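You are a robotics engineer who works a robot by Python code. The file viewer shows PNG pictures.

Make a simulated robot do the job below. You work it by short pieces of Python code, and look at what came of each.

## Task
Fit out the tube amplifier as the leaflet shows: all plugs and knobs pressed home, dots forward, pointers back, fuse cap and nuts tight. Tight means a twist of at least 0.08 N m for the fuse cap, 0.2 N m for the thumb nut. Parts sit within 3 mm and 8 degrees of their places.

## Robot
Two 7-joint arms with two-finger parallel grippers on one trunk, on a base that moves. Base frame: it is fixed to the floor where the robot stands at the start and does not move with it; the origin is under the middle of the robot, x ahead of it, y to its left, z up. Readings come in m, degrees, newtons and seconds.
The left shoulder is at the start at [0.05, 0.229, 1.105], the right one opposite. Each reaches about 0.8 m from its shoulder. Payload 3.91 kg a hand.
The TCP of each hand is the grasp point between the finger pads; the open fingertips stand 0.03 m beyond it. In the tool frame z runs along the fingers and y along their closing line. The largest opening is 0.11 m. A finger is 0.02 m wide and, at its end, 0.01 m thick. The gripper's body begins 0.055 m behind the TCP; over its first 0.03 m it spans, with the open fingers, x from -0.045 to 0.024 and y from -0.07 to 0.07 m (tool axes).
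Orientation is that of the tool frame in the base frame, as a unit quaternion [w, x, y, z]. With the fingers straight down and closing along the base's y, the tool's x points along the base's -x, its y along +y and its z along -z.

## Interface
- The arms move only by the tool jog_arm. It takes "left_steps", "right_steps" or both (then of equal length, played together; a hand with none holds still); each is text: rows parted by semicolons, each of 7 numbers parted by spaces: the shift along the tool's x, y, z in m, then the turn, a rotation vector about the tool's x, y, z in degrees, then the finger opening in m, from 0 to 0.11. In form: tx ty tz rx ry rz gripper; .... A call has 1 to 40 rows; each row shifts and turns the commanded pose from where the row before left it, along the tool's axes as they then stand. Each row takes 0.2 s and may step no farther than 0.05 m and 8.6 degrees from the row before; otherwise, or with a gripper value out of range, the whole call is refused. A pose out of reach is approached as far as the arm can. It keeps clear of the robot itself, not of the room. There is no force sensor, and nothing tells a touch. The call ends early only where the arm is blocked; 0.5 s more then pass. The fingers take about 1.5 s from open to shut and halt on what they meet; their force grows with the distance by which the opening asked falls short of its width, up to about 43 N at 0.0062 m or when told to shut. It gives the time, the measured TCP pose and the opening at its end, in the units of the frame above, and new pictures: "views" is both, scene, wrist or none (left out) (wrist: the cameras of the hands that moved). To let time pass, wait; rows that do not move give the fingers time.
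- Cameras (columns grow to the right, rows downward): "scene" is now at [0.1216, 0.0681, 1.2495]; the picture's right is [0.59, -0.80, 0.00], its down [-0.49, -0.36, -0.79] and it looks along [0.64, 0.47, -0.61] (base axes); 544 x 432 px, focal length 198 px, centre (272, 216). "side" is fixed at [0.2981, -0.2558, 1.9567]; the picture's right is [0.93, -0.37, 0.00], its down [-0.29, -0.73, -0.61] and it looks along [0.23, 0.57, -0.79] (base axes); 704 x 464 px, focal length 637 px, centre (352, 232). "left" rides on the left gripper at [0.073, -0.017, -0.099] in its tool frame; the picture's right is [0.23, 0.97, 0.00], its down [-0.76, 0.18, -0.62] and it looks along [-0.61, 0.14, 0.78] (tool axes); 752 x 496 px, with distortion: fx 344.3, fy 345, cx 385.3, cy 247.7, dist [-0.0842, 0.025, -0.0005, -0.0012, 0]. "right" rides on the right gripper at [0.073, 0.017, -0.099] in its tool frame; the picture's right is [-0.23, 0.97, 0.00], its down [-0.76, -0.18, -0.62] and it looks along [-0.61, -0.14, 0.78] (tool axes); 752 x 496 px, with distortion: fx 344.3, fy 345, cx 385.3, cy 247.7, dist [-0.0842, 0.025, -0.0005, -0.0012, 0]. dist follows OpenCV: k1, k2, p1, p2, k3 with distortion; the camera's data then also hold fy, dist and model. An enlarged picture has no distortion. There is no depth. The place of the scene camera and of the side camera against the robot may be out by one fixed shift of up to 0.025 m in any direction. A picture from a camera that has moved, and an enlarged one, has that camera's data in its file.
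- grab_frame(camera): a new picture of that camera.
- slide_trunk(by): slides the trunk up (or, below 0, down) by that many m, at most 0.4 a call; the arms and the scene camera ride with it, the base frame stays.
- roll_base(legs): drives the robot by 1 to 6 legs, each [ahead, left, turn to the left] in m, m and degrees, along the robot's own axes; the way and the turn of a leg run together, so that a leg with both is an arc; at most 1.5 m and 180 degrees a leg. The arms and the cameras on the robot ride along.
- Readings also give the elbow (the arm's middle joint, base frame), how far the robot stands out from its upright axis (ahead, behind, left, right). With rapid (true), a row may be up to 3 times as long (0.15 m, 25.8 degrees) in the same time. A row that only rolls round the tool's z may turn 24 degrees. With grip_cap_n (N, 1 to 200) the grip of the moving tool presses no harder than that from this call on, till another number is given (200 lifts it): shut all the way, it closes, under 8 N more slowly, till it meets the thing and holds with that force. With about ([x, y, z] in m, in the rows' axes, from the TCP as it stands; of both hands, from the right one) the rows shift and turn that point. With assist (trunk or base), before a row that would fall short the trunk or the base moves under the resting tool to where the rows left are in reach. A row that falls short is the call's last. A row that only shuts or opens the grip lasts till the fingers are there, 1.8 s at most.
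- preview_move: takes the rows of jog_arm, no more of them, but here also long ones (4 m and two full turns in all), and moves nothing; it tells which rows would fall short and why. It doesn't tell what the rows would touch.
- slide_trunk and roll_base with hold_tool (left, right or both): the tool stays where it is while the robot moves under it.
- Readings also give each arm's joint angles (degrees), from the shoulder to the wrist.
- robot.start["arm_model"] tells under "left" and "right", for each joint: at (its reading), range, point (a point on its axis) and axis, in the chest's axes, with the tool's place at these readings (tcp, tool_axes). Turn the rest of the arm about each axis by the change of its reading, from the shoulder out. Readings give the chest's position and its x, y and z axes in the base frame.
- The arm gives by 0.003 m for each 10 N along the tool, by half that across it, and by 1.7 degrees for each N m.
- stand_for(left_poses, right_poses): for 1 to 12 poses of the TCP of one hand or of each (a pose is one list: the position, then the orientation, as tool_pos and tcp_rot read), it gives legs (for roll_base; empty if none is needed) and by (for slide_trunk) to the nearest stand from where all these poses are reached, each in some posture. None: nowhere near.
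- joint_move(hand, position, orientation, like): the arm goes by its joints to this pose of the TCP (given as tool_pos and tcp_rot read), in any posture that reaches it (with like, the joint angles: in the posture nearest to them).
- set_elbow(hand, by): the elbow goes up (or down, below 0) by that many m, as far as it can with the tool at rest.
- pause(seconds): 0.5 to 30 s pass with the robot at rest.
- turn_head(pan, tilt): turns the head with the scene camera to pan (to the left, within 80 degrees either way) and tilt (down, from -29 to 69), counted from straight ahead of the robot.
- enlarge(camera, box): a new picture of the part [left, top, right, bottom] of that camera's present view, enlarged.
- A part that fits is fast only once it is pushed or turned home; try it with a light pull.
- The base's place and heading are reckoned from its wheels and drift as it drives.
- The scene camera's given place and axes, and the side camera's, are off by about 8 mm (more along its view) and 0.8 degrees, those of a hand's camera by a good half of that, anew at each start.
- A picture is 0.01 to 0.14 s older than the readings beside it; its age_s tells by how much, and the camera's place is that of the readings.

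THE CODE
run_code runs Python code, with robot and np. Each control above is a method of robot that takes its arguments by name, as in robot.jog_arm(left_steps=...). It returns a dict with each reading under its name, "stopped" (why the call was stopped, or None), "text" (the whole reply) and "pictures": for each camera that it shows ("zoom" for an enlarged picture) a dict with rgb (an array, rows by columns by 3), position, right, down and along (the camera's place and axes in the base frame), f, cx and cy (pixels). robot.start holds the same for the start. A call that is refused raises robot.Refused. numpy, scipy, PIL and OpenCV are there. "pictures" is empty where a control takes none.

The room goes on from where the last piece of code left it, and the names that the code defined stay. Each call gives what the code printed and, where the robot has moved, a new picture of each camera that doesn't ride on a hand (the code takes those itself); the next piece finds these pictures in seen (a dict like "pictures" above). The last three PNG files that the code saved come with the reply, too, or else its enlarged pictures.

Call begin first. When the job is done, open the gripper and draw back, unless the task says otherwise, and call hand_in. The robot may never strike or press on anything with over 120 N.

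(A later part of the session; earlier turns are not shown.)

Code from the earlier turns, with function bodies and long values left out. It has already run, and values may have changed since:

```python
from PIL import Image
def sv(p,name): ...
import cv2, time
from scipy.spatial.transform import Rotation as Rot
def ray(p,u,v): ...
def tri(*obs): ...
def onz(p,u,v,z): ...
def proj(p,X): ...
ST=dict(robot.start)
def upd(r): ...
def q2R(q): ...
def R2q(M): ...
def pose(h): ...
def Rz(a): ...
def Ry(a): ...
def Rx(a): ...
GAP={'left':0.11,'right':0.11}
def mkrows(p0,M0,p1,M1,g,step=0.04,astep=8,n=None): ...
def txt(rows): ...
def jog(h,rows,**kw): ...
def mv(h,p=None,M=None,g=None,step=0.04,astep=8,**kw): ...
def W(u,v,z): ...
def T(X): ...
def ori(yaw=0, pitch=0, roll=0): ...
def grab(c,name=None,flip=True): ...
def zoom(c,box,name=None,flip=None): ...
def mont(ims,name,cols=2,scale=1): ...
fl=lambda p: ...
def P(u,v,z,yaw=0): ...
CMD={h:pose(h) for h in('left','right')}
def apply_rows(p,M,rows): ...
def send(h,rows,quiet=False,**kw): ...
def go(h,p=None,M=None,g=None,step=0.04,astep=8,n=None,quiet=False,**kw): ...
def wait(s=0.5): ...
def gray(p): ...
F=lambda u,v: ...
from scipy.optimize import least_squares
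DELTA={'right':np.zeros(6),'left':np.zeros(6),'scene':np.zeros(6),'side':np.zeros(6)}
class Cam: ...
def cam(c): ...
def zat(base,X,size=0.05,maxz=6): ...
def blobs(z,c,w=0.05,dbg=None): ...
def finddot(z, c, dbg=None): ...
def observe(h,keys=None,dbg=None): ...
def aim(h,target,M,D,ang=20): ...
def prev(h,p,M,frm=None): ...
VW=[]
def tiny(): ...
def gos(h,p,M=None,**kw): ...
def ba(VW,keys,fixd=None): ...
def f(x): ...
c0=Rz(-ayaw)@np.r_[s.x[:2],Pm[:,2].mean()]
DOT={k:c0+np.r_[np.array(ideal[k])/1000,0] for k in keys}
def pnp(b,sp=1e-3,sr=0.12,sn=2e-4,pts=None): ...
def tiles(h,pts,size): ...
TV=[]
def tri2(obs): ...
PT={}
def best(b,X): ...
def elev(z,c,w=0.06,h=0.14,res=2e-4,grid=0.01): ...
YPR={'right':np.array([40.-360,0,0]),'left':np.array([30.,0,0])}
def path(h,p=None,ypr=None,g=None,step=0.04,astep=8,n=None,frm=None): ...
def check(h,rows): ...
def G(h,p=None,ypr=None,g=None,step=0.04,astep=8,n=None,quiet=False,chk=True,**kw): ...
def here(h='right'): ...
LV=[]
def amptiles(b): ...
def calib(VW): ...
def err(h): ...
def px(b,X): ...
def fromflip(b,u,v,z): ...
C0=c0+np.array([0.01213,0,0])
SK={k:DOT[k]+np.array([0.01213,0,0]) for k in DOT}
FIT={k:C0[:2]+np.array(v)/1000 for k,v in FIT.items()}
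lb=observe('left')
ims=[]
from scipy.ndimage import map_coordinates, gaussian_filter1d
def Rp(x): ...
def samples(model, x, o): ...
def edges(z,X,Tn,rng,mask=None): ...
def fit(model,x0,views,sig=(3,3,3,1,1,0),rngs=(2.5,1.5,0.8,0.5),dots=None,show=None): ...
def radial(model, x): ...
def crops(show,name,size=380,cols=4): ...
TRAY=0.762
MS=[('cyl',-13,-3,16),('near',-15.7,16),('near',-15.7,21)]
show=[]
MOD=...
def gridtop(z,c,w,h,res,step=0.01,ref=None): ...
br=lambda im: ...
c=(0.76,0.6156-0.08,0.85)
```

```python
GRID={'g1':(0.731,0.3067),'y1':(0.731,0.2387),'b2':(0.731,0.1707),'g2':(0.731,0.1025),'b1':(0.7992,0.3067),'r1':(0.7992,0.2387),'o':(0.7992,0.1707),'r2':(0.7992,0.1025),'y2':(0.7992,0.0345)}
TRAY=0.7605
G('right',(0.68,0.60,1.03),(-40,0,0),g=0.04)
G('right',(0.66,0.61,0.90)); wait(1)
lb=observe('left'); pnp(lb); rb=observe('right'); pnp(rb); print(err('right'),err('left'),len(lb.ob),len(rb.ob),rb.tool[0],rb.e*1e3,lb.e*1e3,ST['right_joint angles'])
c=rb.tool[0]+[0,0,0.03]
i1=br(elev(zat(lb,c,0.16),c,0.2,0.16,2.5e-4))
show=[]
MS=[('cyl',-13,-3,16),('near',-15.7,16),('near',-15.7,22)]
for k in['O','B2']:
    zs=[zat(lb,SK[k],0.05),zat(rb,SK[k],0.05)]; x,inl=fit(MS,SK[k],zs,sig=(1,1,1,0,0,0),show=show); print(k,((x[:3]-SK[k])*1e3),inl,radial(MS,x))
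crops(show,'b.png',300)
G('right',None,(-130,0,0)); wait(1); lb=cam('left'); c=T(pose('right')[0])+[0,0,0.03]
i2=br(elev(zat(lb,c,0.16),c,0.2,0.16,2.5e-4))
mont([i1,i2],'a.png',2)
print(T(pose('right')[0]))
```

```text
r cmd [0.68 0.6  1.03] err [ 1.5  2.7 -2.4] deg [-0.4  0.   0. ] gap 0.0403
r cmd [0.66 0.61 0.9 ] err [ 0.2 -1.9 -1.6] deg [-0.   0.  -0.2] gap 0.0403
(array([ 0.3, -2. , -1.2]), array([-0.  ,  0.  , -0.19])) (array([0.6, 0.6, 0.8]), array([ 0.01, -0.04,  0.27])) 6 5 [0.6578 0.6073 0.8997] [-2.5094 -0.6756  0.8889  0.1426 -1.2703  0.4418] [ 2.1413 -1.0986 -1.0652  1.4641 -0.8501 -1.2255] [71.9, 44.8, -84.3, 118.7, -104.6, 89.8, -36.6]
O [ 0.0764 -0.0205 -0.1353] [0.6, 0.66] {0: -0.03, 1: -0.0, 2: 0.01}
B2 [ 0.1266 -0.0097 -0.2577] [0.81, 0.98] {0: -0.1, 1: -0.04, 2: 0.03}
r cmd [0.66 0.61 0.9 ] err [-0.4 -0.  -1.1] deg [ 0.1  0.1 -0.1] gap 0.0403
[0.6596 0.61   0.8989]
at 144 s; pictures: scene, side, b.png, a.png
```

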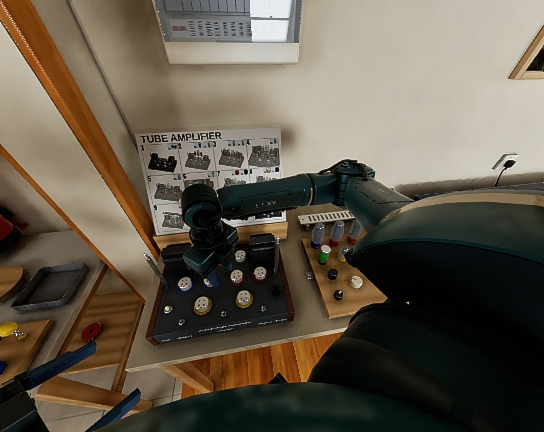

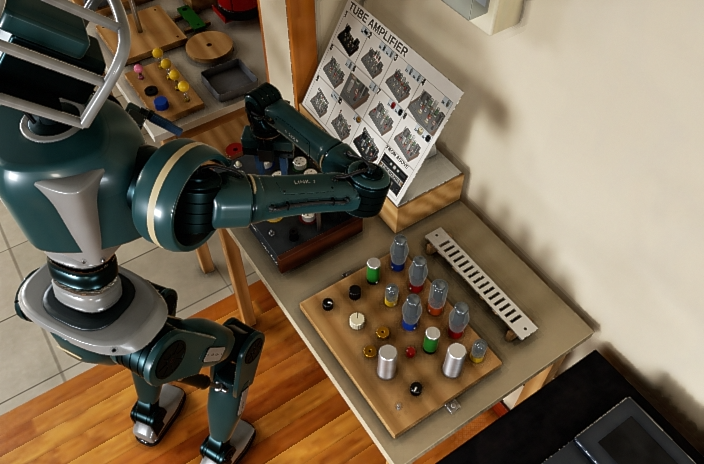

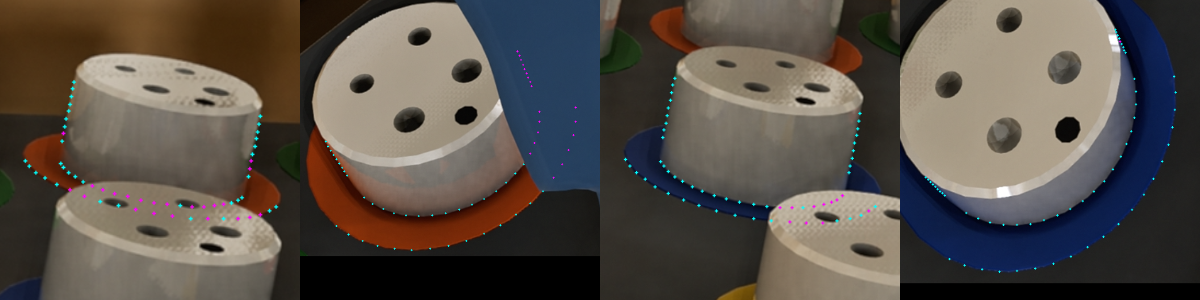

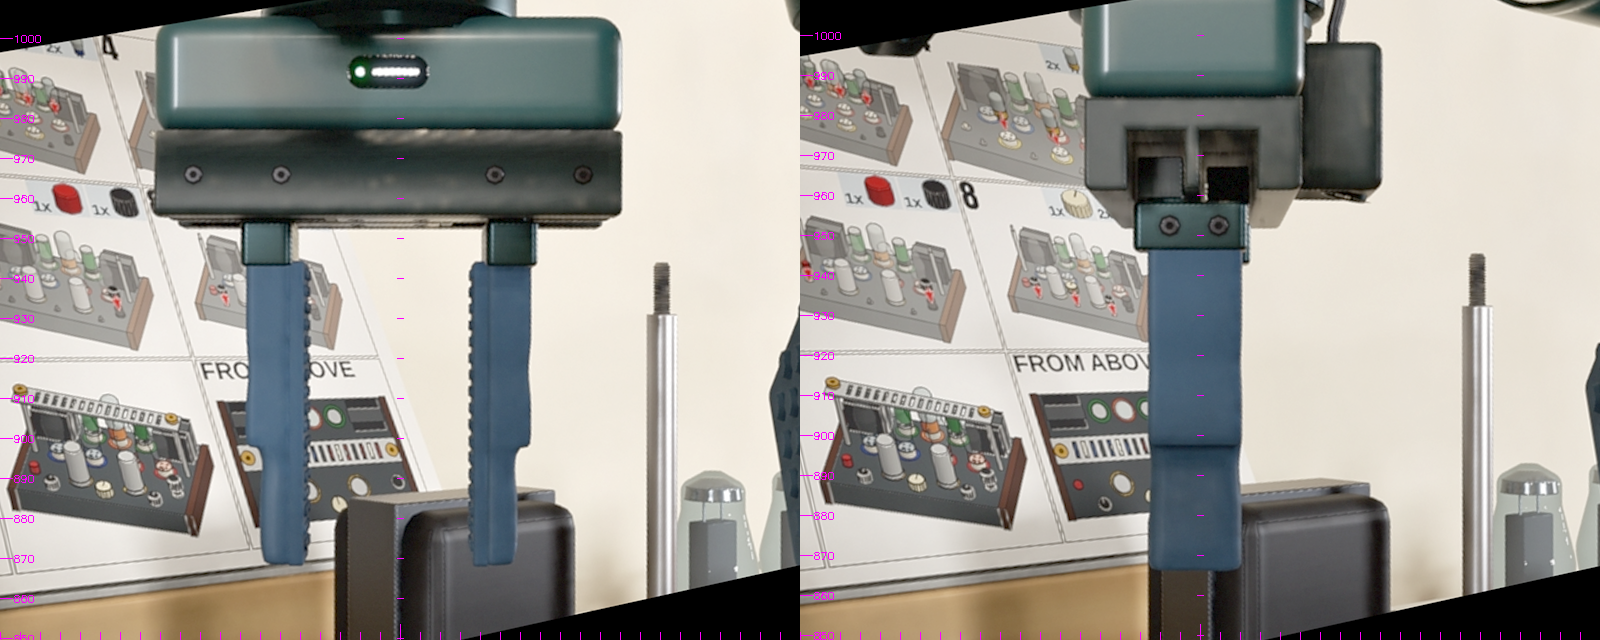

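```python
print(rb.ob.keys(),pnp(rb).fun.round(1))
XV=[]
for p,yw in [((0.66,0.61,0.90),-130),((0.665,0.615,0.91),-90),((0.65,0.61,0.91),-40),((0.66,0.62,0.90),0),((0.66,0.61,0.905),40),((0.66,0.61,0.90),-40)]:
    G('right',p,(yw,0,0),quiet=True); wait(1)
    b=observe('right'); s=pnp(b,sp=3e-3); Mt=b.rd[1]; print(yw,len(b.ob),'rd-cmd',err('right')[0],'e',(b.e[:3]*1e3).round(1),np.degrees(b.e[3:]).round(2),'in tool',(Mt.T@b.e[:3]*1e3).round(1),'res',np.abs(s.fun[:-6]).max().round(1)); XV.append(b)
im=b.rgb.copy()
z=zat(b,b.tool[0]+b.tool[1]@np.array([0,0,0.02]),0.07)
im=z.rgb.copy()
for sy in(1,-1):
    for sx in (1,-1):
        pts=z.proj(np.array([b.tool[0]+b.tool[1]@np.array([sx*0.01,sy*0.02015,zz]) for zz in(0.03,-0.03)])).astype(int); cv2.line(im,tuple(pts[0]),tuple(pts[1]),(255,255,0),1)
Image.fromarray(br(im)[::-1,::-1]).save('a.png')
```

```text
dict_keys(['G1', 'O', 'B2', 'R1', 'Y2']) [-0.   0.2  0.4  0.1 -0.4 -0.1  0.1 -0.2 -0.1 -0.1 -2.5 -0.7  0.9  0.1 -0.6  0.2]
-130 6 rd-cmd [-0.4 -0.  -1.1] e [-1.4  0.2 -0.9] [-0.01 -0.02 -0.04] in tool [-0.8 -1.2  0.9] res 0.6
-90 5 rd-cmd [ 1.2  1.3 -1.2] e [-0.9 -1.  -0.5] [-0.04  0.07 -0.03] in tool [-1.  -0.9  0.5] res 0.4
-40 5 rd-cmd [ 1.   0.3 -1. ] e [-1.3  0.5  0.6] [-0.01 -0.06  0.02] in tool [ 1.3 -0.5 -0.6] res 0.6
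0 5 rd-cmd [-0.   1.2 -2.7] e [-0.4  0.4  0. ] [ 0.03 -0.01 -0.03] in tool [ 0.4  0.4 -0. ] res 0.5
40 6 rd-cmd [ 0.8 -1.  -1. ] e [0.6 0.2 0.5] [-0.09 -0.13  0.03] in tool [-0.6 -0.2 -0.5] res 0.5
-40 5 rd-cmd [-0.1 -0.1 -2.1] e [-0.4  1.1  0.3] [-0.    0.03  0.1 ] in tool [ 1.   0.6 -0.3] res 0.4
at 160 s; pictures: scene, side, a.png
```

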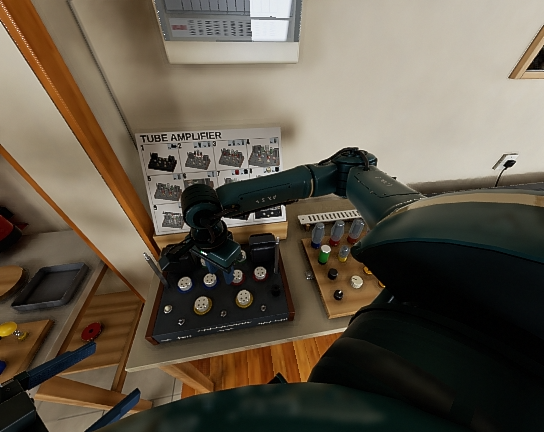

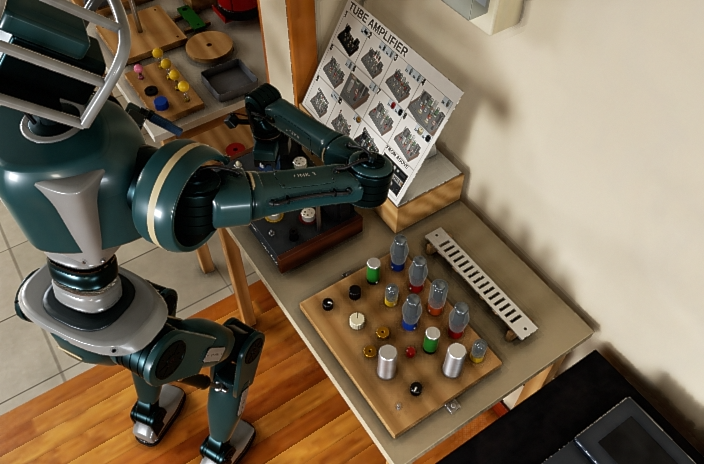

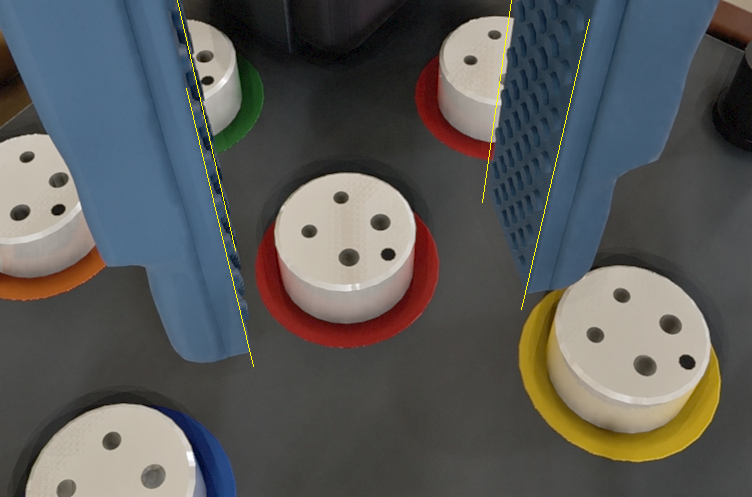

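```python
lb=observe('left'); pnp(lb); rb=observe('right'); pnp(rb); print(err('right'),err('left'),len(lb.ob),len(rb.ob),rb.tool[0],rb.e*1e3,lb.e*1e3)
c=rb.tool[0]+[0,0,0.0]
mont([br(elev(zat(lb,c,0.07),c,0.1,0.08,2e-4)),br(elev(zat(lb,c,0.16),c,0.1,0.08,2e-4))],'a.png',2)
print(lb.ob.keys(),pnp(lb).fun.round(1))
```

```text
(array([-0.1, -0.1, -2.1]), array([ 0.  , -0.  , -0.19])) (array([0.6, 0.6, 0.8]), array([-0.08, -0.11,  0.38])) 6 5 [0.6595 0.611  0.8982] [-0.38    1.0468  0.34    0.1358  0.6246  1.7896] [ 2.0808 -1.0498 -1.0602  1.435  -0.8024 -1.1344]
dict_keys(['G1', 'B1', 'B2', 'R1', 'Y1', 'Y2']) [-0.3 -0.1  0.7  0.3 -1.   0.2 -0.4 -0.3 -0.2 -0.3  1.1  0.2  2.1 -1.  -1.1  0.7 -0.4 -0.5]
at 160 s; pictures: a.png
```

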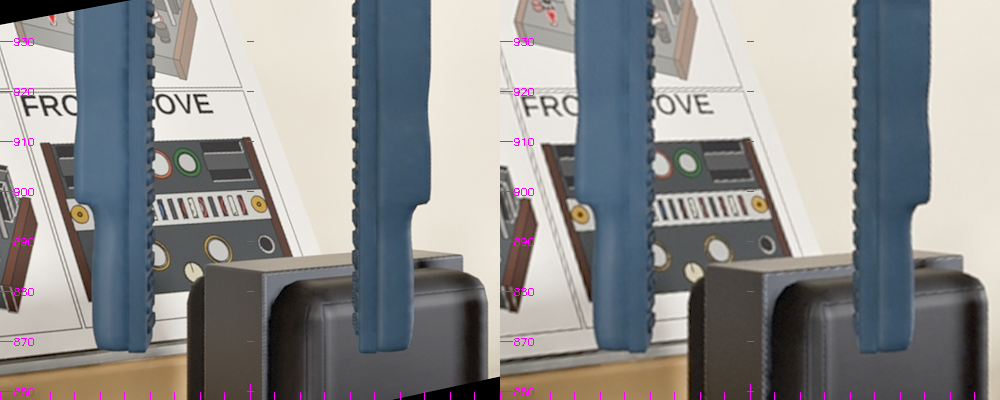

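```python
def quick(keys=('B2','R1','Y2','O','G1')):
    b=observe('right',keys); pnp(b,sp=3e-3); return b
for rep in range(2):
    G('right',(0.68,0.60,0.99),quiet=True); G('right',(0.66,0.61,0.90),quiet=True)
    for i in range(6):
        b=quick(); print(ST['time'],len(b.ob),'pnp-cmd',((b.tool[0]-here())*1e3).round(2),'rd-cmd',((b.rd[0]-here())*1e3).round(1),'cam rd',((b.o0-b.o)*1e3).round(1),ST['chest position'])
        wait(0.5)
tiny()
```

```text
162.0 5 pnp-cmd [-2.18  2.98 -1.81] rd-cmd [-2.4  2.6 -2.7] cam rd [ 0.4 -0.2  1.6] [0.1387, 0.5917, 1.1643]
162.5 5 pnp-cmd [-2.38  3.04 -2.25] rd-cmd [-2.5  2.7 -2.8] cam rd [ 0.5 -0.2  1.9] [0.1387, 0.5917, 1.1643]
163.0 5 pnp-cmd [-2.34  3.09 -2.11] rd-cmd [-2.4  2.8 -2.6] cam rd [ 0.5 -0.2  2. ] [0.1387, 0.5917, 1.1643]
163.5 5 pnp-cmd [-2.2   3.03 -2.09] rd-cmd [-2.3  2.7 -2.6] cam rd [ 0.5 -0.1  1.9] [0.1387, 0.5917, 1.1643]
164.0 5 pnp-cmd [-2.28  3.03 -2.08] rd-cmd [-2.3  2.7 -2.6] cam rd [ 0.6 -0.1  1.9] [0.1387, 0.5917, 1.1643]
164.5 5 pnp-cmd [-2.28  3.04 -2.09] rd-cmd [-2.3  2.7 -2.6] cam rd [ 0.5 -0.1  1.9] [0.1387, 0.5917, 1.1643]
167.3 5 pnp-cmd [-1.4  -1.58 -1.72] rd-cmd [-1.3 -0.5 -0.9] cam rd [0.6 1.  3.4] [0.1386, 0.5916, 1.1648]
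167.8 5 pnp-cmd [-1.67 -1.63 -1.85] rd-cmd [-1.2 -0.5 -1.2] cam rd [1.1 1.3 3.2] [0.1387, 0.5917, 1.1647]
168.3 5 pnp-cmd [-1.66 -1.64 -1.75] rd-cmd [-1.2 -0.5 -1.1] cam rd [1.1 1.2 3.2] [0.1387, 0.5917, 1.1647]
168.8 5 pnp-cmd [-1.64 -1.65 -1.73] rd-cmd [-1.1 -0.5 -1.1] cam rd [1.2 1.2 3.2] [0.1387, 0.5917, 1.1647]
169.3 5 pnp-cmd [-1.62 -1.67 -1.83] rd-cmd [-1.1 -0.5 -1.1] cam rd [1.2 1.3 3.2] [0.1387, 0.5917, 1.1647]
169.8 5 pnp-cmd [-1.63 -1.64 -1.73] rd-cmd [-1.1 -0.5 -1.1] cam rd [1.2 1.2 3.2] [0.1387, 0.5917, 1.1647]
at 170 s; pictures: scene, side
```

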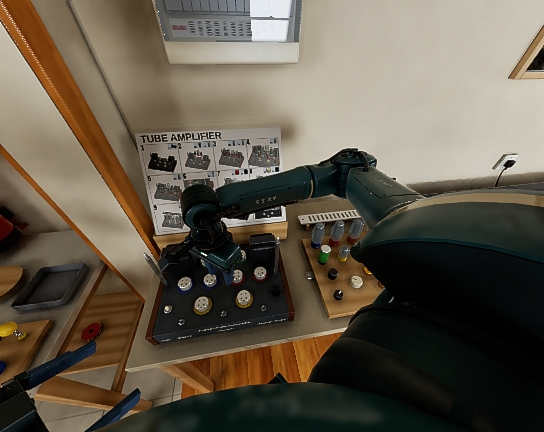

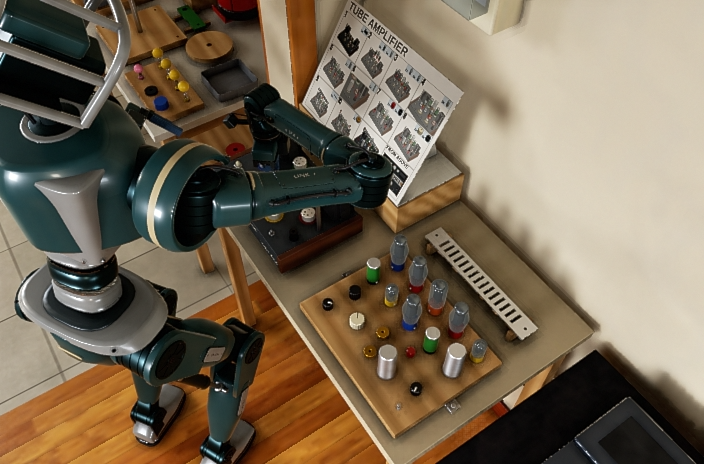

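```python
def rel(d,h='right',n=None,step=0.04,quiet=True,**kw): return G(h,here(h)+np.array(d)/1000,n=n,step=step,quiet=quiet,chk=False,**kw)
last=None
for d,n in [((0,0,0),1),((1,0,0),1),((0,1,0),1),((-1,-1,0),1),((0,0,-3),1),((0,0,-3),1),((0,0,-3),1),((0,0,-3),1),((0,0,12),1),((0,0,-12),6),((0,0,12),6),((0.5,0,0),1),((0,0.5,0),1),((0,0,-12),12),((0,0,12),3),((0,0,0),1),((0,0,0),1)]:
    rel(d,n=n); wait(0.5); b=quick(('B2','R1','Y2','G1')); e=(b.tool[0]-here())*1e3
    print(d,n,'pnp-cmd',e.round(2),'step err',None if last is None else (e-last).round(2),'rd-pnp',((b.rd[0]-b.tool[0])*1e3).round(1),ST['chest position'][2]); last=e
tiny()
```

```text
(0, 0, 0) 1 pnp-cmd [-1.62 -1.65 -1.74] step err None rd-pnp [0.5 1.2 0.6] 1.1647
(1, 0, 0) 1 pnp-cmd [-2.21 -0.83 -1.62] step err [-0.59  0.82  0.12] rd-pnp [-0.5 -0.1  0.2] 1.1647
(0, 1, 0) 1 pnp-cmd [-0.05 -0.08 -0.7 ] step err [2.15 0.75 0.92] rd-pnp [0.9 0.7 0.1] 1.1647
(-1, -1, 0) 1 pnp-cmd [-1.55 -1.55 -0.31] step err [-1.49 -1.47  0.38] rd-pnp [ 1.3  0.9 -0.6] 1.1647
(0, 0, -3) 1 pnp-cmd [ 1.27  0.73 -1.76] step err [ 2.82  2.28 -1.45] rd-pnp [-0.3 -0.8 -0.8] 1.1647
(0, 0, -3) 1 pnp-cmd [ 0.23 -1.48 -0.42] step err [-1.04 -2.21  1.34] rd-pnp [ 0.3  0.3 -0.4] 1.1647
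(0, 0, -3) 1 pnp-cmd [ 2.09 -1.16 -1.85] step err [ 1.85  0.32 -1.43] rd-pnp [-0.6  0.5 -0.8] 1.1647
(0, 0, -3) 1 pnp-cmd [-0.02  0.29 -1.26] step err [-2.1   1.44  0.59] rd-pnp [ 0.6 -0.1  0.7] 1.1647
(0, 0, 12) 1 pnp-cmd [ 1.23 -1.15 -1.77] step err [ 1.25 -1.43 -0.51] rd-pnp [-0.3  0.7 -0.5] 1.1647
(0, 0, -12) 6 pnp-cmd [-2.23 -1.24 -1.15] step err [-3.47 -0.09  0.63] rd-pnp [ 1.1  0.6 -0.6] 1.1647
(0, 0, 12) 6 pnp-cmd [-1.03  0.79 -2.2 ] step err [ 1.2   2.02 -1.06] rd-pnp [ 0.5  0.1 -0.9] 1.1647
(0.5, 0, 0) 1 pnp-cmd [-0.07  0.04 -0.02] step err [ 0.96 -0.75  2.18] rd-pnp [ 1.1  0.1 -0.8] 1.1647
(0, 0.5, 0) 1 pnp-cmd [-1.12  1.94 -1.35] step err [-1.05  1.9  -1.33] rd-pnp [ 0.  -1.1 -0.7] 1.1647
(0, 0, -12) 12 pnp-cmd [ 2.98  0.87 -1.27] step err [ 4.1  -1.07  0.08] rd-pnp [-1.  -0.1  0.5] 1.1647
(0, 0, 12) 3 pnp-cmd [ 1.29 -0.61 -2.17] step err [-1.69 -1.49 -0.91] rd-pnp [-0.5  0.4  0.7] 1.1647
(0, 0, 0) 1 pnp-cmd [ 1.14 -0.61 -2.24] step err [-0.15  0.   -0.07] rd-pnp [-0.4  0.5  0.6] 1.1647
(0, 0, 0) 1 pnp-cmd [ 1.11 -0.59 -2.34] step err [-0.03  0.02 -0.09] rd-pnp [-0.4  0.4  0.7] 1.1647
at 192 s; pictures: scene, side
```

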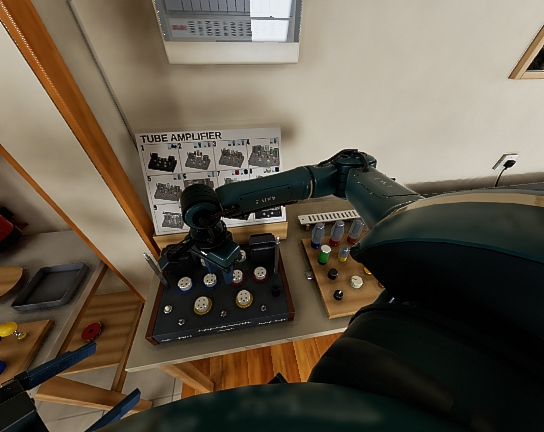

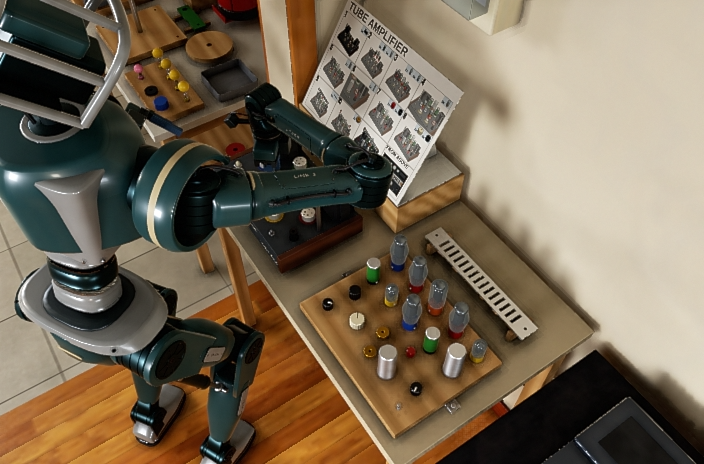

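```python
def fingers_left():
    lb=observe('left',('B1','B2','R1','Y1','Y2')); pnp(lb,sp=3e-3); c=np.array([0.66,0.61,0.92]); z=zat(lb,c,0.07)
    d=c-z.o; d[2]=0; d/=np.linalg.norm(d); ex=np.array([d[1],-d[0],0])
    im,X=z.warp(c,ex,(0,0,-1),0.1,0.01,1e-4); im=im.astype(float).mean(0); m=(im[:,2]-im[:,0]>5).nonzero()[0]
    return ((m[0]+m[-1])/2-499.5)*0.1,ex,lb
ref=None
for d in [(0,0,0),(1,0,0),(-1,0,0),(0,1,0),(0,-1,0),(0,0,-1),(0,0,1),(0,0,-1),(0,0,1),(0,0,0.1),(0,0,-0.1),(0,0,0.01)]:
    rel(d,n=1); wait(0.5); b=quick(('B2','R1','Y2','G1')); fo,ex,lb=fingers_left(); c=np.array([0.66,0.61,0.92])
    zz=robot.enlarge(camera='right',box=[330,300,455,383])['pictures']['zoom']; zz=robot.enlarge(camera='right',box=[450,320,575,403])['pictures']['zoom']; g=gray(zz); ref=g if ref is None else ref
    print(d,'cmd %.2f'%((here()-c)@ex*1e3),'left sees %.2f'%fo,'right pnp %.2f'%((b.tool[0]-c)@ex*1e3),'reading %.2f'%((b.rd[0]-c)@ex*1e3),'body shift px',np.round(cv2.phaseCorrelate(ref,g)[0],1),'left cam',(lb.o*1e3).round(1),(lb.o0*1e3).round(1))
tiny()
```

```text
(0, 0, 0) cmd -0.70 left sees -1.40 right pnp -0.95 reading -1.06 body shift px [0. 0.] left cam [370.1 846.3 923.5] [368.3 848.7 920.2]
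(1, 0, 0) cmd -1.34 left sees -1.95 right pnp -2.21 reading -2.35 body shift px [-0.  0.] left cam [370.1 846.3 923.5] [368.3 848.7 920.2]
(-1, 0, 0) cmd -0.70 left sees -1.40 right pnp -1.68 reading -1.19 body shift px [-0.1  0. ] left cam [370.1 846.2 923.4] [368.3 848.7 920.2]
(0, 1, 0) cmd -1.48 left sees -2.40 right pnp -1.26 reading -1.76 body shift px [-0.1  0. ] left cam [370.1 846.2 923.4] [368.3 848.7 920.2]
(0, -1, 0) cmd -0.70 left sees -1.35 right pnp -0.99 reading -1.32 body shift px [-0.  0.] left cam [370.1 846.2 923.5] [368.3 848.7 920.2]
(0, 0, -1) cmd -0.70 left sees -1.45 right pnp -1.35 reading -1.63 body shift px [-0.  0.] left cam [370.1 846.2 923.5] [368.3 848.7 920.2]
(0, 0, 1) cmd -0.70 left sees -1.40 right pnp -1.69 reading -1.63 body shift px [-0. -0.] left cam [370.1 846.2 923.5] [368.3 848.7 920.2]
(0, 0, -1) cmd -0.70 left sees -1.45 right pnp -1.85 reading -1.37 body shift px [-0.1  0. ] left cam [370.1 846.2 923.5] [368.3 848.7 920.2]
(0, 0, 1) cmd -0.70 left sees -1.40 right pnp -2.21 reading -1.86 body shift px [-0.  0.] left cam [370.1 846.2 923.5] [368.3 848.7 920.2]
(0, 0, 0.1) cmd -0.70 left sees -1.40 right pnp -2.14 reading -1.77 body shift px [-0.1  0. ] left cam [370.1 846.2 923.5] [368.3 848.7 920.2]
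(0, 0, -0.1) cmd -0.70 left sees -1.40 right pnp -2.21 reading -1.86 body shift px [-0.  0.] left cam [370.1 846.2 923.5] [368.3 848.7 920.2]
(0, 0, 0.01) cmd -0.70 left sees -1.40 right pnp -2.27 reading -1.86 body shift px [-0.  0.] left cam [370.1 846.3 923.5] [368.3 848.7 920.2]
at 203 s; pictures: scene, side
```

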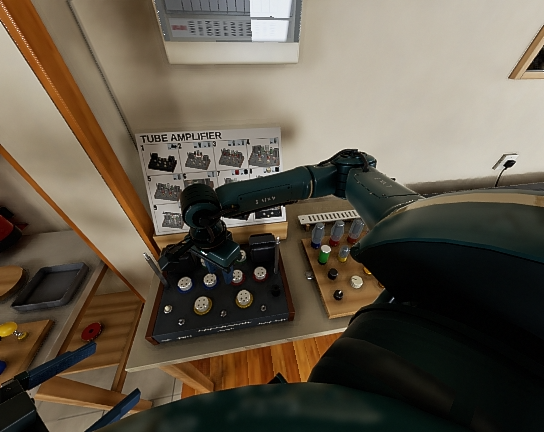

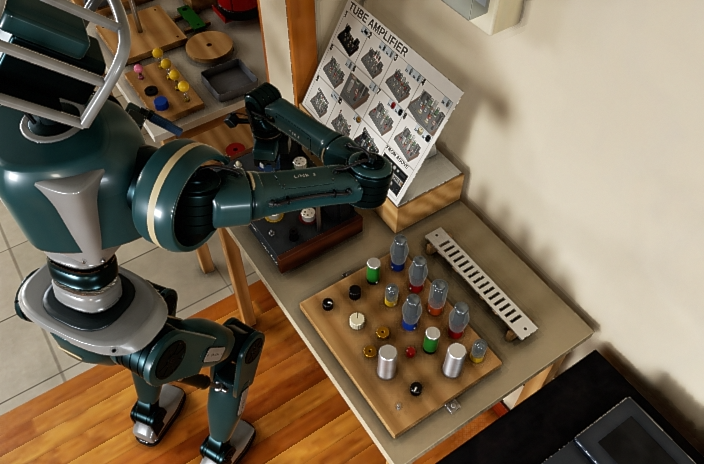

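```python
def mount_of(views):
    t=np.array([b.rd[1].T@(b.o0+b.C0@DELTA[b.name][:3]-b.rd[0]) for b in views]); print('mount scatter',t.std(0)*1e3)
    Rs=Rot.from_matrix([b.rd[1].T@b.C0@Rot.from_rotvec(DELTA[b.name][3:]).as_matrix() for b in views])
    print('rot scatter',(Rs*Rs.mean().inv()).as_rotvec(degrees=True).std(0))
    return t.mean(0),Rs.mean().as_matrix()
MT={'right':mount_of(VW+XV),'left':mount_of(LV)}; print(MT['right'][0])
def tool_of(b):
    t,Rm=MT[b.name]; Mt=b.C@Rm.T; return b.o-Mt@t,Mt
for d,n in [((0,0,0),1),((1,0,0),1),((0,1,0),1),((-1,-1,0),1),((0,0,-3),1),((0,0,-3),1),((0,0,6),1),((0,0,-12),6),((0,0,12),6),((30,0,60),3),((-30,0,-60),3)]:
    rel(d,n=n); wait(0.5); b=quick(('B2','R1','Y2','G1')); p,M=tool_of(b)
    print(d,n,'pnp-cmd',((p-here())*1e3).round(2),Rot.from_matrix(M@b.cmd[1].T).as_rotvec(degrees=True).round(2),'rd-cmd',err('right')[0],'e',(b.e[:3]*1e3).round(1))
tiny()
```

```text
mount scatter [1.0645 0.996  0.5545]
rot scatter [0.0963 0.0679 0.0793]
mount scatter [0.4592 0.3692 1.5288]
rot scatter [0.0778 0.0307 0.0659]
[ 0.0738  0.016  -0.0972]
(0, 0, 0) 1 pnp-cmd [ 0.81  0.13 -1.6 ] [ 0.01  0.08 -0.11] rd-cmd [ 0.9  0.7 -0.7] e [0.3 0.3 0.3]
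(1, 0, 0) 1 pnp-cmd [ 0.85 -0.1  -1.58] [ 0.05  0.09 -0.11] rd-cmd [-0.   1.  -1.5] e [ 0.  -0.1 -0.4]
(0, 1, 0) 1 pnp-cmd [ 0.99 -0.01 -1.54] [-0.    0.05 -0.1 ] rd-cmd [ 0.3  1.1 -1.1] e [ 0.1  0.3 -0.2]
(-1, -1, 0) 1 pnp-cmd [ 0.79  0.14 -1.56] [-0.01  0.07 -0.11] rd-cmd [ 1.1  0.1 -1.4] e [0.  0.  0.3]
(0, 0, -3) 1 pnp-cmd [ 0.79  0.14 -1.64] [-0.    0.1  -0.11] rd-cmd [ 0.9  0.6 -1.5] e [-1.   0.3 -0.5]
(0, 0, -3) 1 pnp-cmd [ 0.7   0.15 -1.64] [ 0.02  0.06 -0.1 ] rd-cmd [ 0.2  0.7 -1. ] e [0.3 0.2 0.6]
(0, 0, 6) 1 pnp-cmd [ 1.9  -1.12 -2.23] [-0.04  0.02 -0.13] rd-cmd [ 1.9 -1.7 -2.6] e [-1.1 -0.3  0.4]
(0, 0, -12) 6 pnp-cmd [ 2.16 -1.   -1.45] [ 0.04  0.08 -0.1 ] rd-cmd [ 2.2 -0.5 -1. ] e [-1.  -0.   0.5]
(0, 0, 12) 6 pnp-cmd [ 1.71 -1.26 -1.34] [ 0.06  0.07 -0.09] rd-cmd [ 1.3 -1.2 -0.7] e [-0.1 -0.5 -0.2]
(30, 0, 60) 3 pnp-cmd [ 0.72 -2.04 -0.88] [-0.02  0.04 -0.12] rd-cmd [ 1.4 -0.9  0.1] e [-0.3  1.1  0.8]
(-30, 0, -60) 3 pnp-cmd [ 1.18 -1.11 -2.23] [ 0.08  0.11 -0.09] rd-cmd [ 1.3 -0.4 -2.9] e [ 0.3  0.2 -0.2]
at 217 s; pictures: scene, side
```

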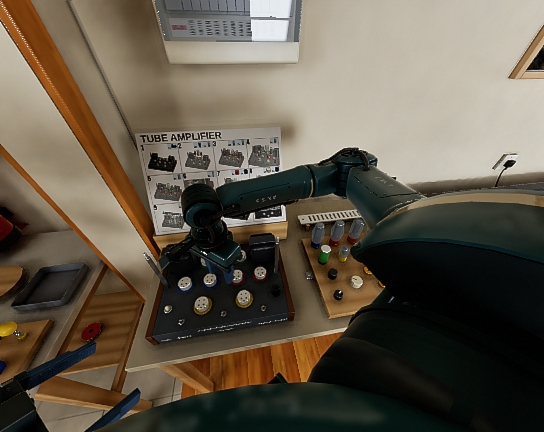

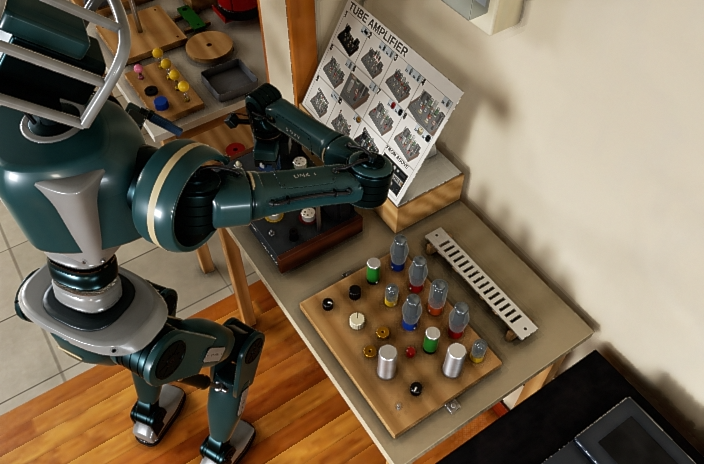

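```python
def camc(h='right'):
    # picture whose pose is the mean of the given one and the commanded one
    b=cam(h); t,Rm=MT[h]; p,M=b.cmd; p=(p+b.rd[0])/2
    b.o=(2*(p+M@t)+b.o)/3; b.C=Rot.from_matrix([b.C,M@Rm,b.rd[1]@Rm]).mean().as_matrix(); return b
def small(d,h='right',mx=3.0,**kw):
    d=np.array(d,float); n=max(1,int(np.ceil(np.linalg.norm(d)/mx)))
    for i in range(n): r=rel(d/n,h,n=1,**kw)
    return r
def grip(g,cap=None,h='right'):
    GAP[h]=g; kw={} if cap is None else {'grip_cap_n':cap}
    r=send(h,[[0,0,0,0,0,0,g]],True,**kw); wait(0.5); print('gap',ST[h+'_finger_gap']); return r
def centre(model,xy,z0,zl=0.02,size=0.08,name='a.png',move=True,rngs=(3,2,1,0.6),zsig=0.7):
    c=np.r_[xy,z0]; b=camc(); z=zat(b,c+[0,0,zl],size); show=[]
    x,inl=fit(model,c,[z],sig=(3,3,zsig,0,0,0),rngs=rngs,show=show); p,M=tool_of(b)
    d=(x[:3]-p)*1e3; print('part',x[:3],'inl',inl,'from tool',d.round(2),'tool xy',(M.T@d)[:2].round(2)); crops(show,name,400)
    if move:
        assert np.hypot(*d[:2])<5 and inl[0]>0.45
        small([d[0],d[1],0])
    return x,d
G('right',(0.68,0.60,1.03),(-40,0,0))
G('right',(*GRID['g1'],1.03),(0,0,0),g=0.042); print(ST['right_joint angles'])
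G('right',(*GRID['g1'],0.875)); wait(.5)
centre(MOD['g'],GRID['g1'],TRAY,0.03,0.1,'a.png',move=False)
b=cam('right'); Image.fromarray(b.rgb[::-1,::-1]).save('b.png')
```

```text
r cmd [0.68 0.6  1.03] err [ 0.2 -1.6 -1.4] deg [-0.1  0.2 -0.1] gap 0.0403
r cmd [0.731  0.3067 1.03  ] err [ 1.9 -3.2  0.2] deg [ 0.5  0.2 -0.1] gap 0.0426
[75.2, 103.3, -65.5, 121.8, -81.4, 96.6, -130.2]
r cmd [0.731  0.3067 0.875 ] err [-1.7 -4.9 -4.9] deg [ 0.3  0.3 -0.1] gap 0.0426
part [0.7306 0.3083 0.7647] inl [0.88] from tool [  -0.53    4.09 -107.3 ] tool xy [0.28 3.79]
at 222 s; pictures: scene, side, a.png, b.png
```

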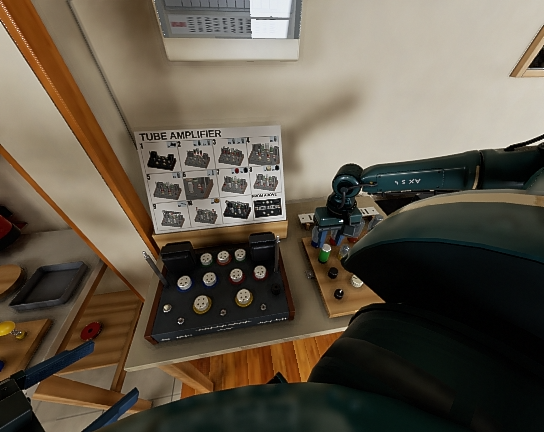

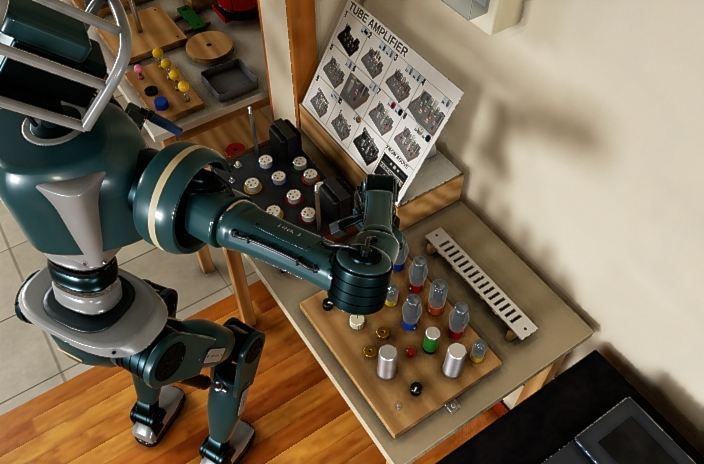

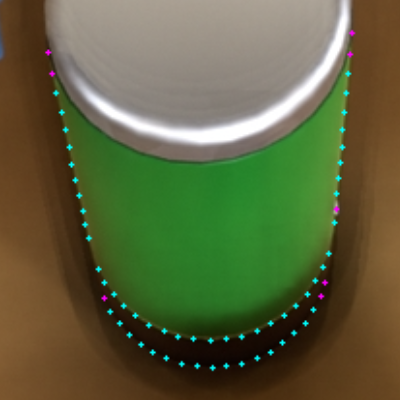

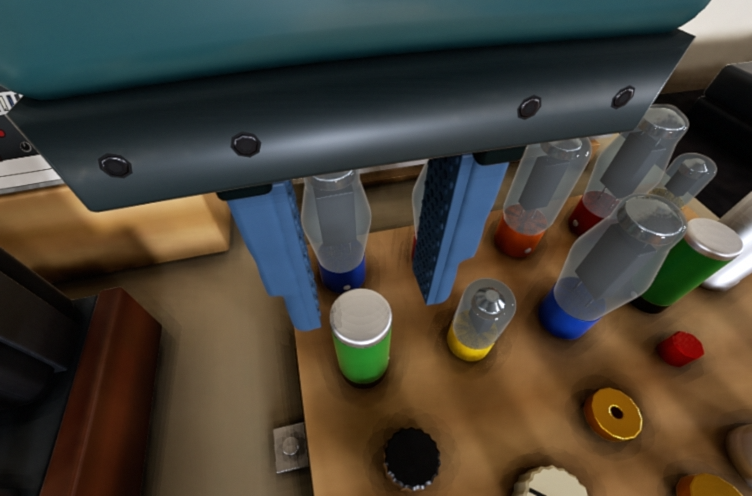

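```python
def camc(h='right'):
    b=cam(h); t,Rm=MT[h]; p,M=b.rd
    b.o=((p+M@t)+b.o)/2; b.C=Rot.from_matrix([b.C,M@Rm]).mean().as_matrix(); return b
def sync(h='right',p=None):
    CMD[h]=(pose(h)[0] if p is None else W(*p),CMD[h][1])
def GS(h,p=None,ypr=None,tol=1.5,**kw):
    p=here(h) if p is None else np.array(p,float)
    G(h,p,ypr,quiet=True,**kw); wait(0.5); e=err(h)
    if np.linalg.norm(e[0])>tol:
        sync(h); G(h,p,chk=False,quiet=True); wait(.5)
    print(h[0],'at',p,'first',e[0],'now',*err(h))
sync(); GS('right',(*GRID['g1'],0.86))
x,d=centre(MOD['g'],GRID['g1'],TRAY,0.03,0.1,'a.png')
rel((0,0,d[2]+64)); wait(.5); print(err('right'))
x,d=centre(MOD['g'],GRID['g1'],TRAY,0.02,0.08,'a.png')
```

```text
r at [0.731  0.3067 0.86  ] first [-1.  -0.8 -0.6] now [-1.  -0.8 -0.6] [ 0.37  0.19 -0.13]
part [0.7297 0.3073 0.7632] inl [0.91] from tool [ -0.32   0.4  -96.05] tool xy [-0.09 -0.07]
(array([-3.8,  0.5, -0.1]), array([ 0.37,  0.19, -0.13]))
part [0.7299 0.3062 0.7624] inl [0.86] from tool [  2.56  -1.18 -65.61] tool xy [-2.82 -1.49]
at 225 s; pictures: scene, side, a.png
```

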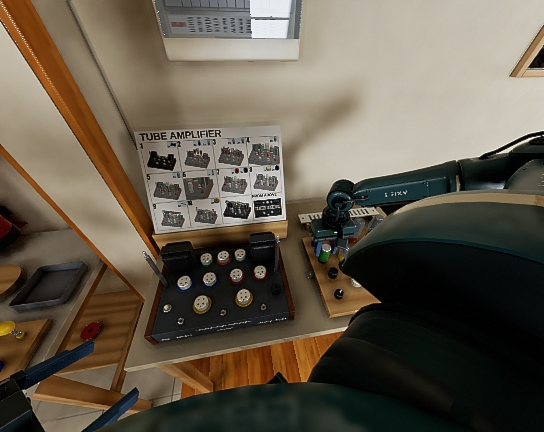

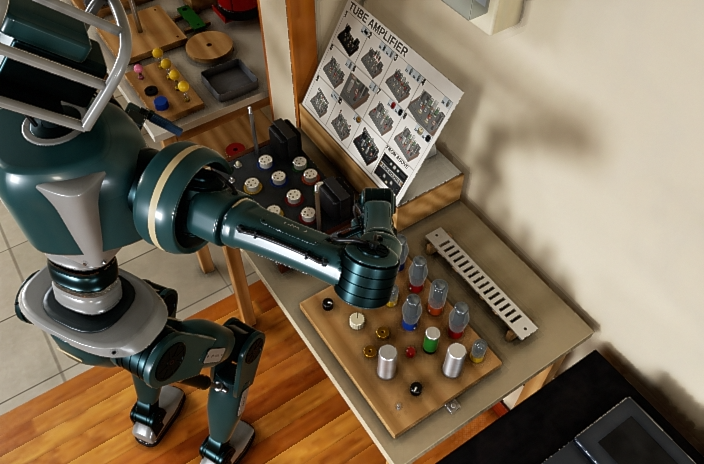

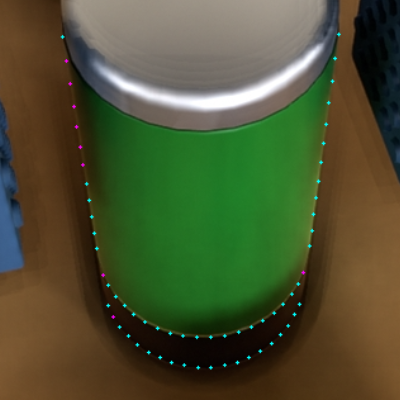

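```python
def level(h='right'):
    CMD[h]=(CMD[h][0],pose(h)[1]); G(h,None,YPR[h],n=1,quiet=True,chk=False); wait(.5)
level(); print(err('right'))
x,d=centre(MOD['g'],GRID['g1'],TRAY,0.02,0.08,'a.png')
x,d=centre(MOD['g'],GRID['g1'],TRAY,0.02,0.08,'a.png',move=False)
grip(0.0,25)
x,d=centre(MOD['g'],GRID['g1'],TRAY,0.02,0.08,'a.png',move=False)
small((0,0,15)); print(err('right'))
p=T(pose('right')[0]); x,d=centre(MOD['g'],p[:2],p[2]+d[2]/1e3,0.02,0.08,'a.png',move=False)
b=cam('right'); Image.fromarray(b.rgb[::-1,::-1]).save('b.png')
```

```text
(array([-3. ,  1. ,  0.9]), array([-0.38, -0.31,  0.22]))
part [0.7309 0.3062 0.7621] inl [0.91] from tool [ -0.72  -0.88 -66.28] tool xy [ 0.97 -0.34]
part [0.731  0.3055 0.7637] inl [0.88] from tool [ -0.65  -0.39 -66.26] tool xy [0.97 0.04]
gap 0.0281
part [0.7314 0.3058 0.762 ] inl [0.89] from tool [ -0.28  -0.28 -68.06] tool xy [0.61 0.15]
(array([0.9, 1.5, 1.7]), array([-0.38, -0.31,  0.22]))
part [0.7328 0.3064 0.7765] inl [0.8] from tool [ -0.37  -0.32 -67.92] tool xy [0.66 0.16]
at 231 s; pictures: scene, side, a.png, b.png
```

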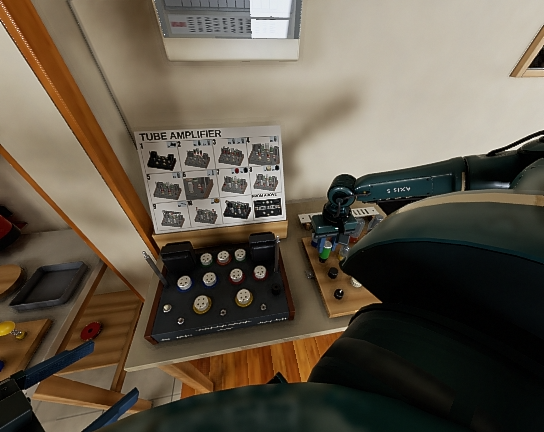

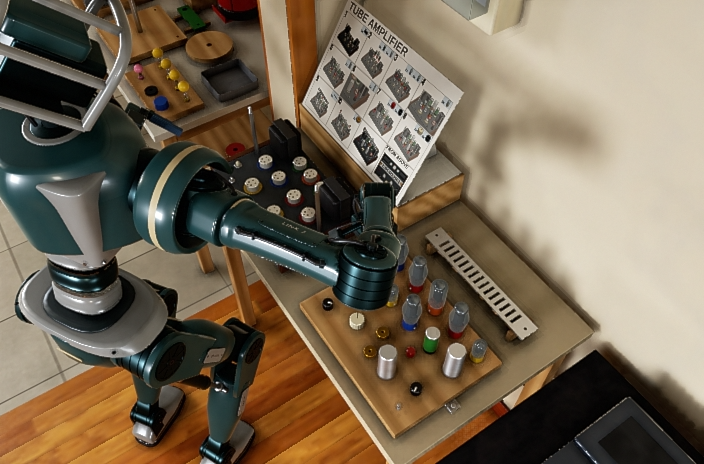

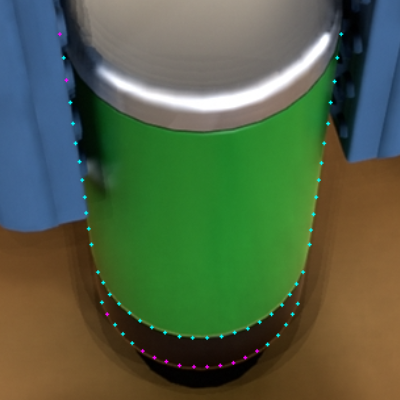

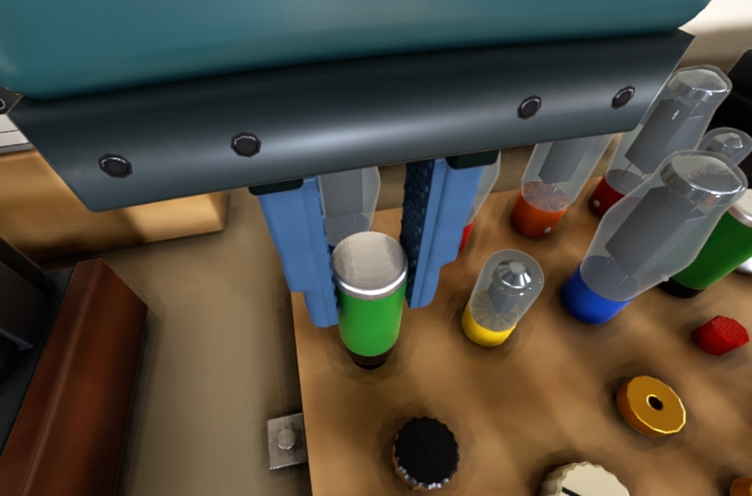

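```python
CMD['right']=(CMD['right'][0],Rot.from_rotvec(W(-0.3,-0.2,0.13),degrees=True).as_matrix()@CMD['right'][1])
HZ=0.068
G('right',(*GRID['g1'],1.06))
G('right',(*SK['G2'][:2],1.06),(-90,0,0))
GS('right',(*SK['G2'][:2],SK['G2'][2]+HZ+0.025)); print(ST['right_joint angles'])
lb=observe('left'); pnp(lb,sp=3e-3); print(lb.ob.keys(),lb.o)
c=SK['G2']+[0,0,0.015]; zl=zat(lb,c,0.06)
b=cam('right')
mont([br(elev(zl,c,0.06,0.07,1.2e-4,0.005)),b.rgb[::-1,::-1]],'a.png')
```

```text
r cmd [0.731  0.3067 1.06  ] err [-1.3  2.3  2.6] deg [-0.1 -0.1  0.1] gap 0.0281
r cmd [0.7599 0.5656 1.06  ] err [0.4 2.  4.8] deg [ 0.1 -0.1  0.1] gap 0.0281
r at [0.7599 0.5656 0.9077] first [0.6 0.8 7. ] now [-1.2  0.5 -2.4] [0.   0.   0.09]
[75.4, 52.9, -84.8, 106.0, -100.1, 86.1, -7.1]
dict_keys(['G1', 'B1', 'B2', 'R1', 'Y2']) [0.3703 0.8464 0.9235]
at 239 s; pictures: scene, side, a.png
```

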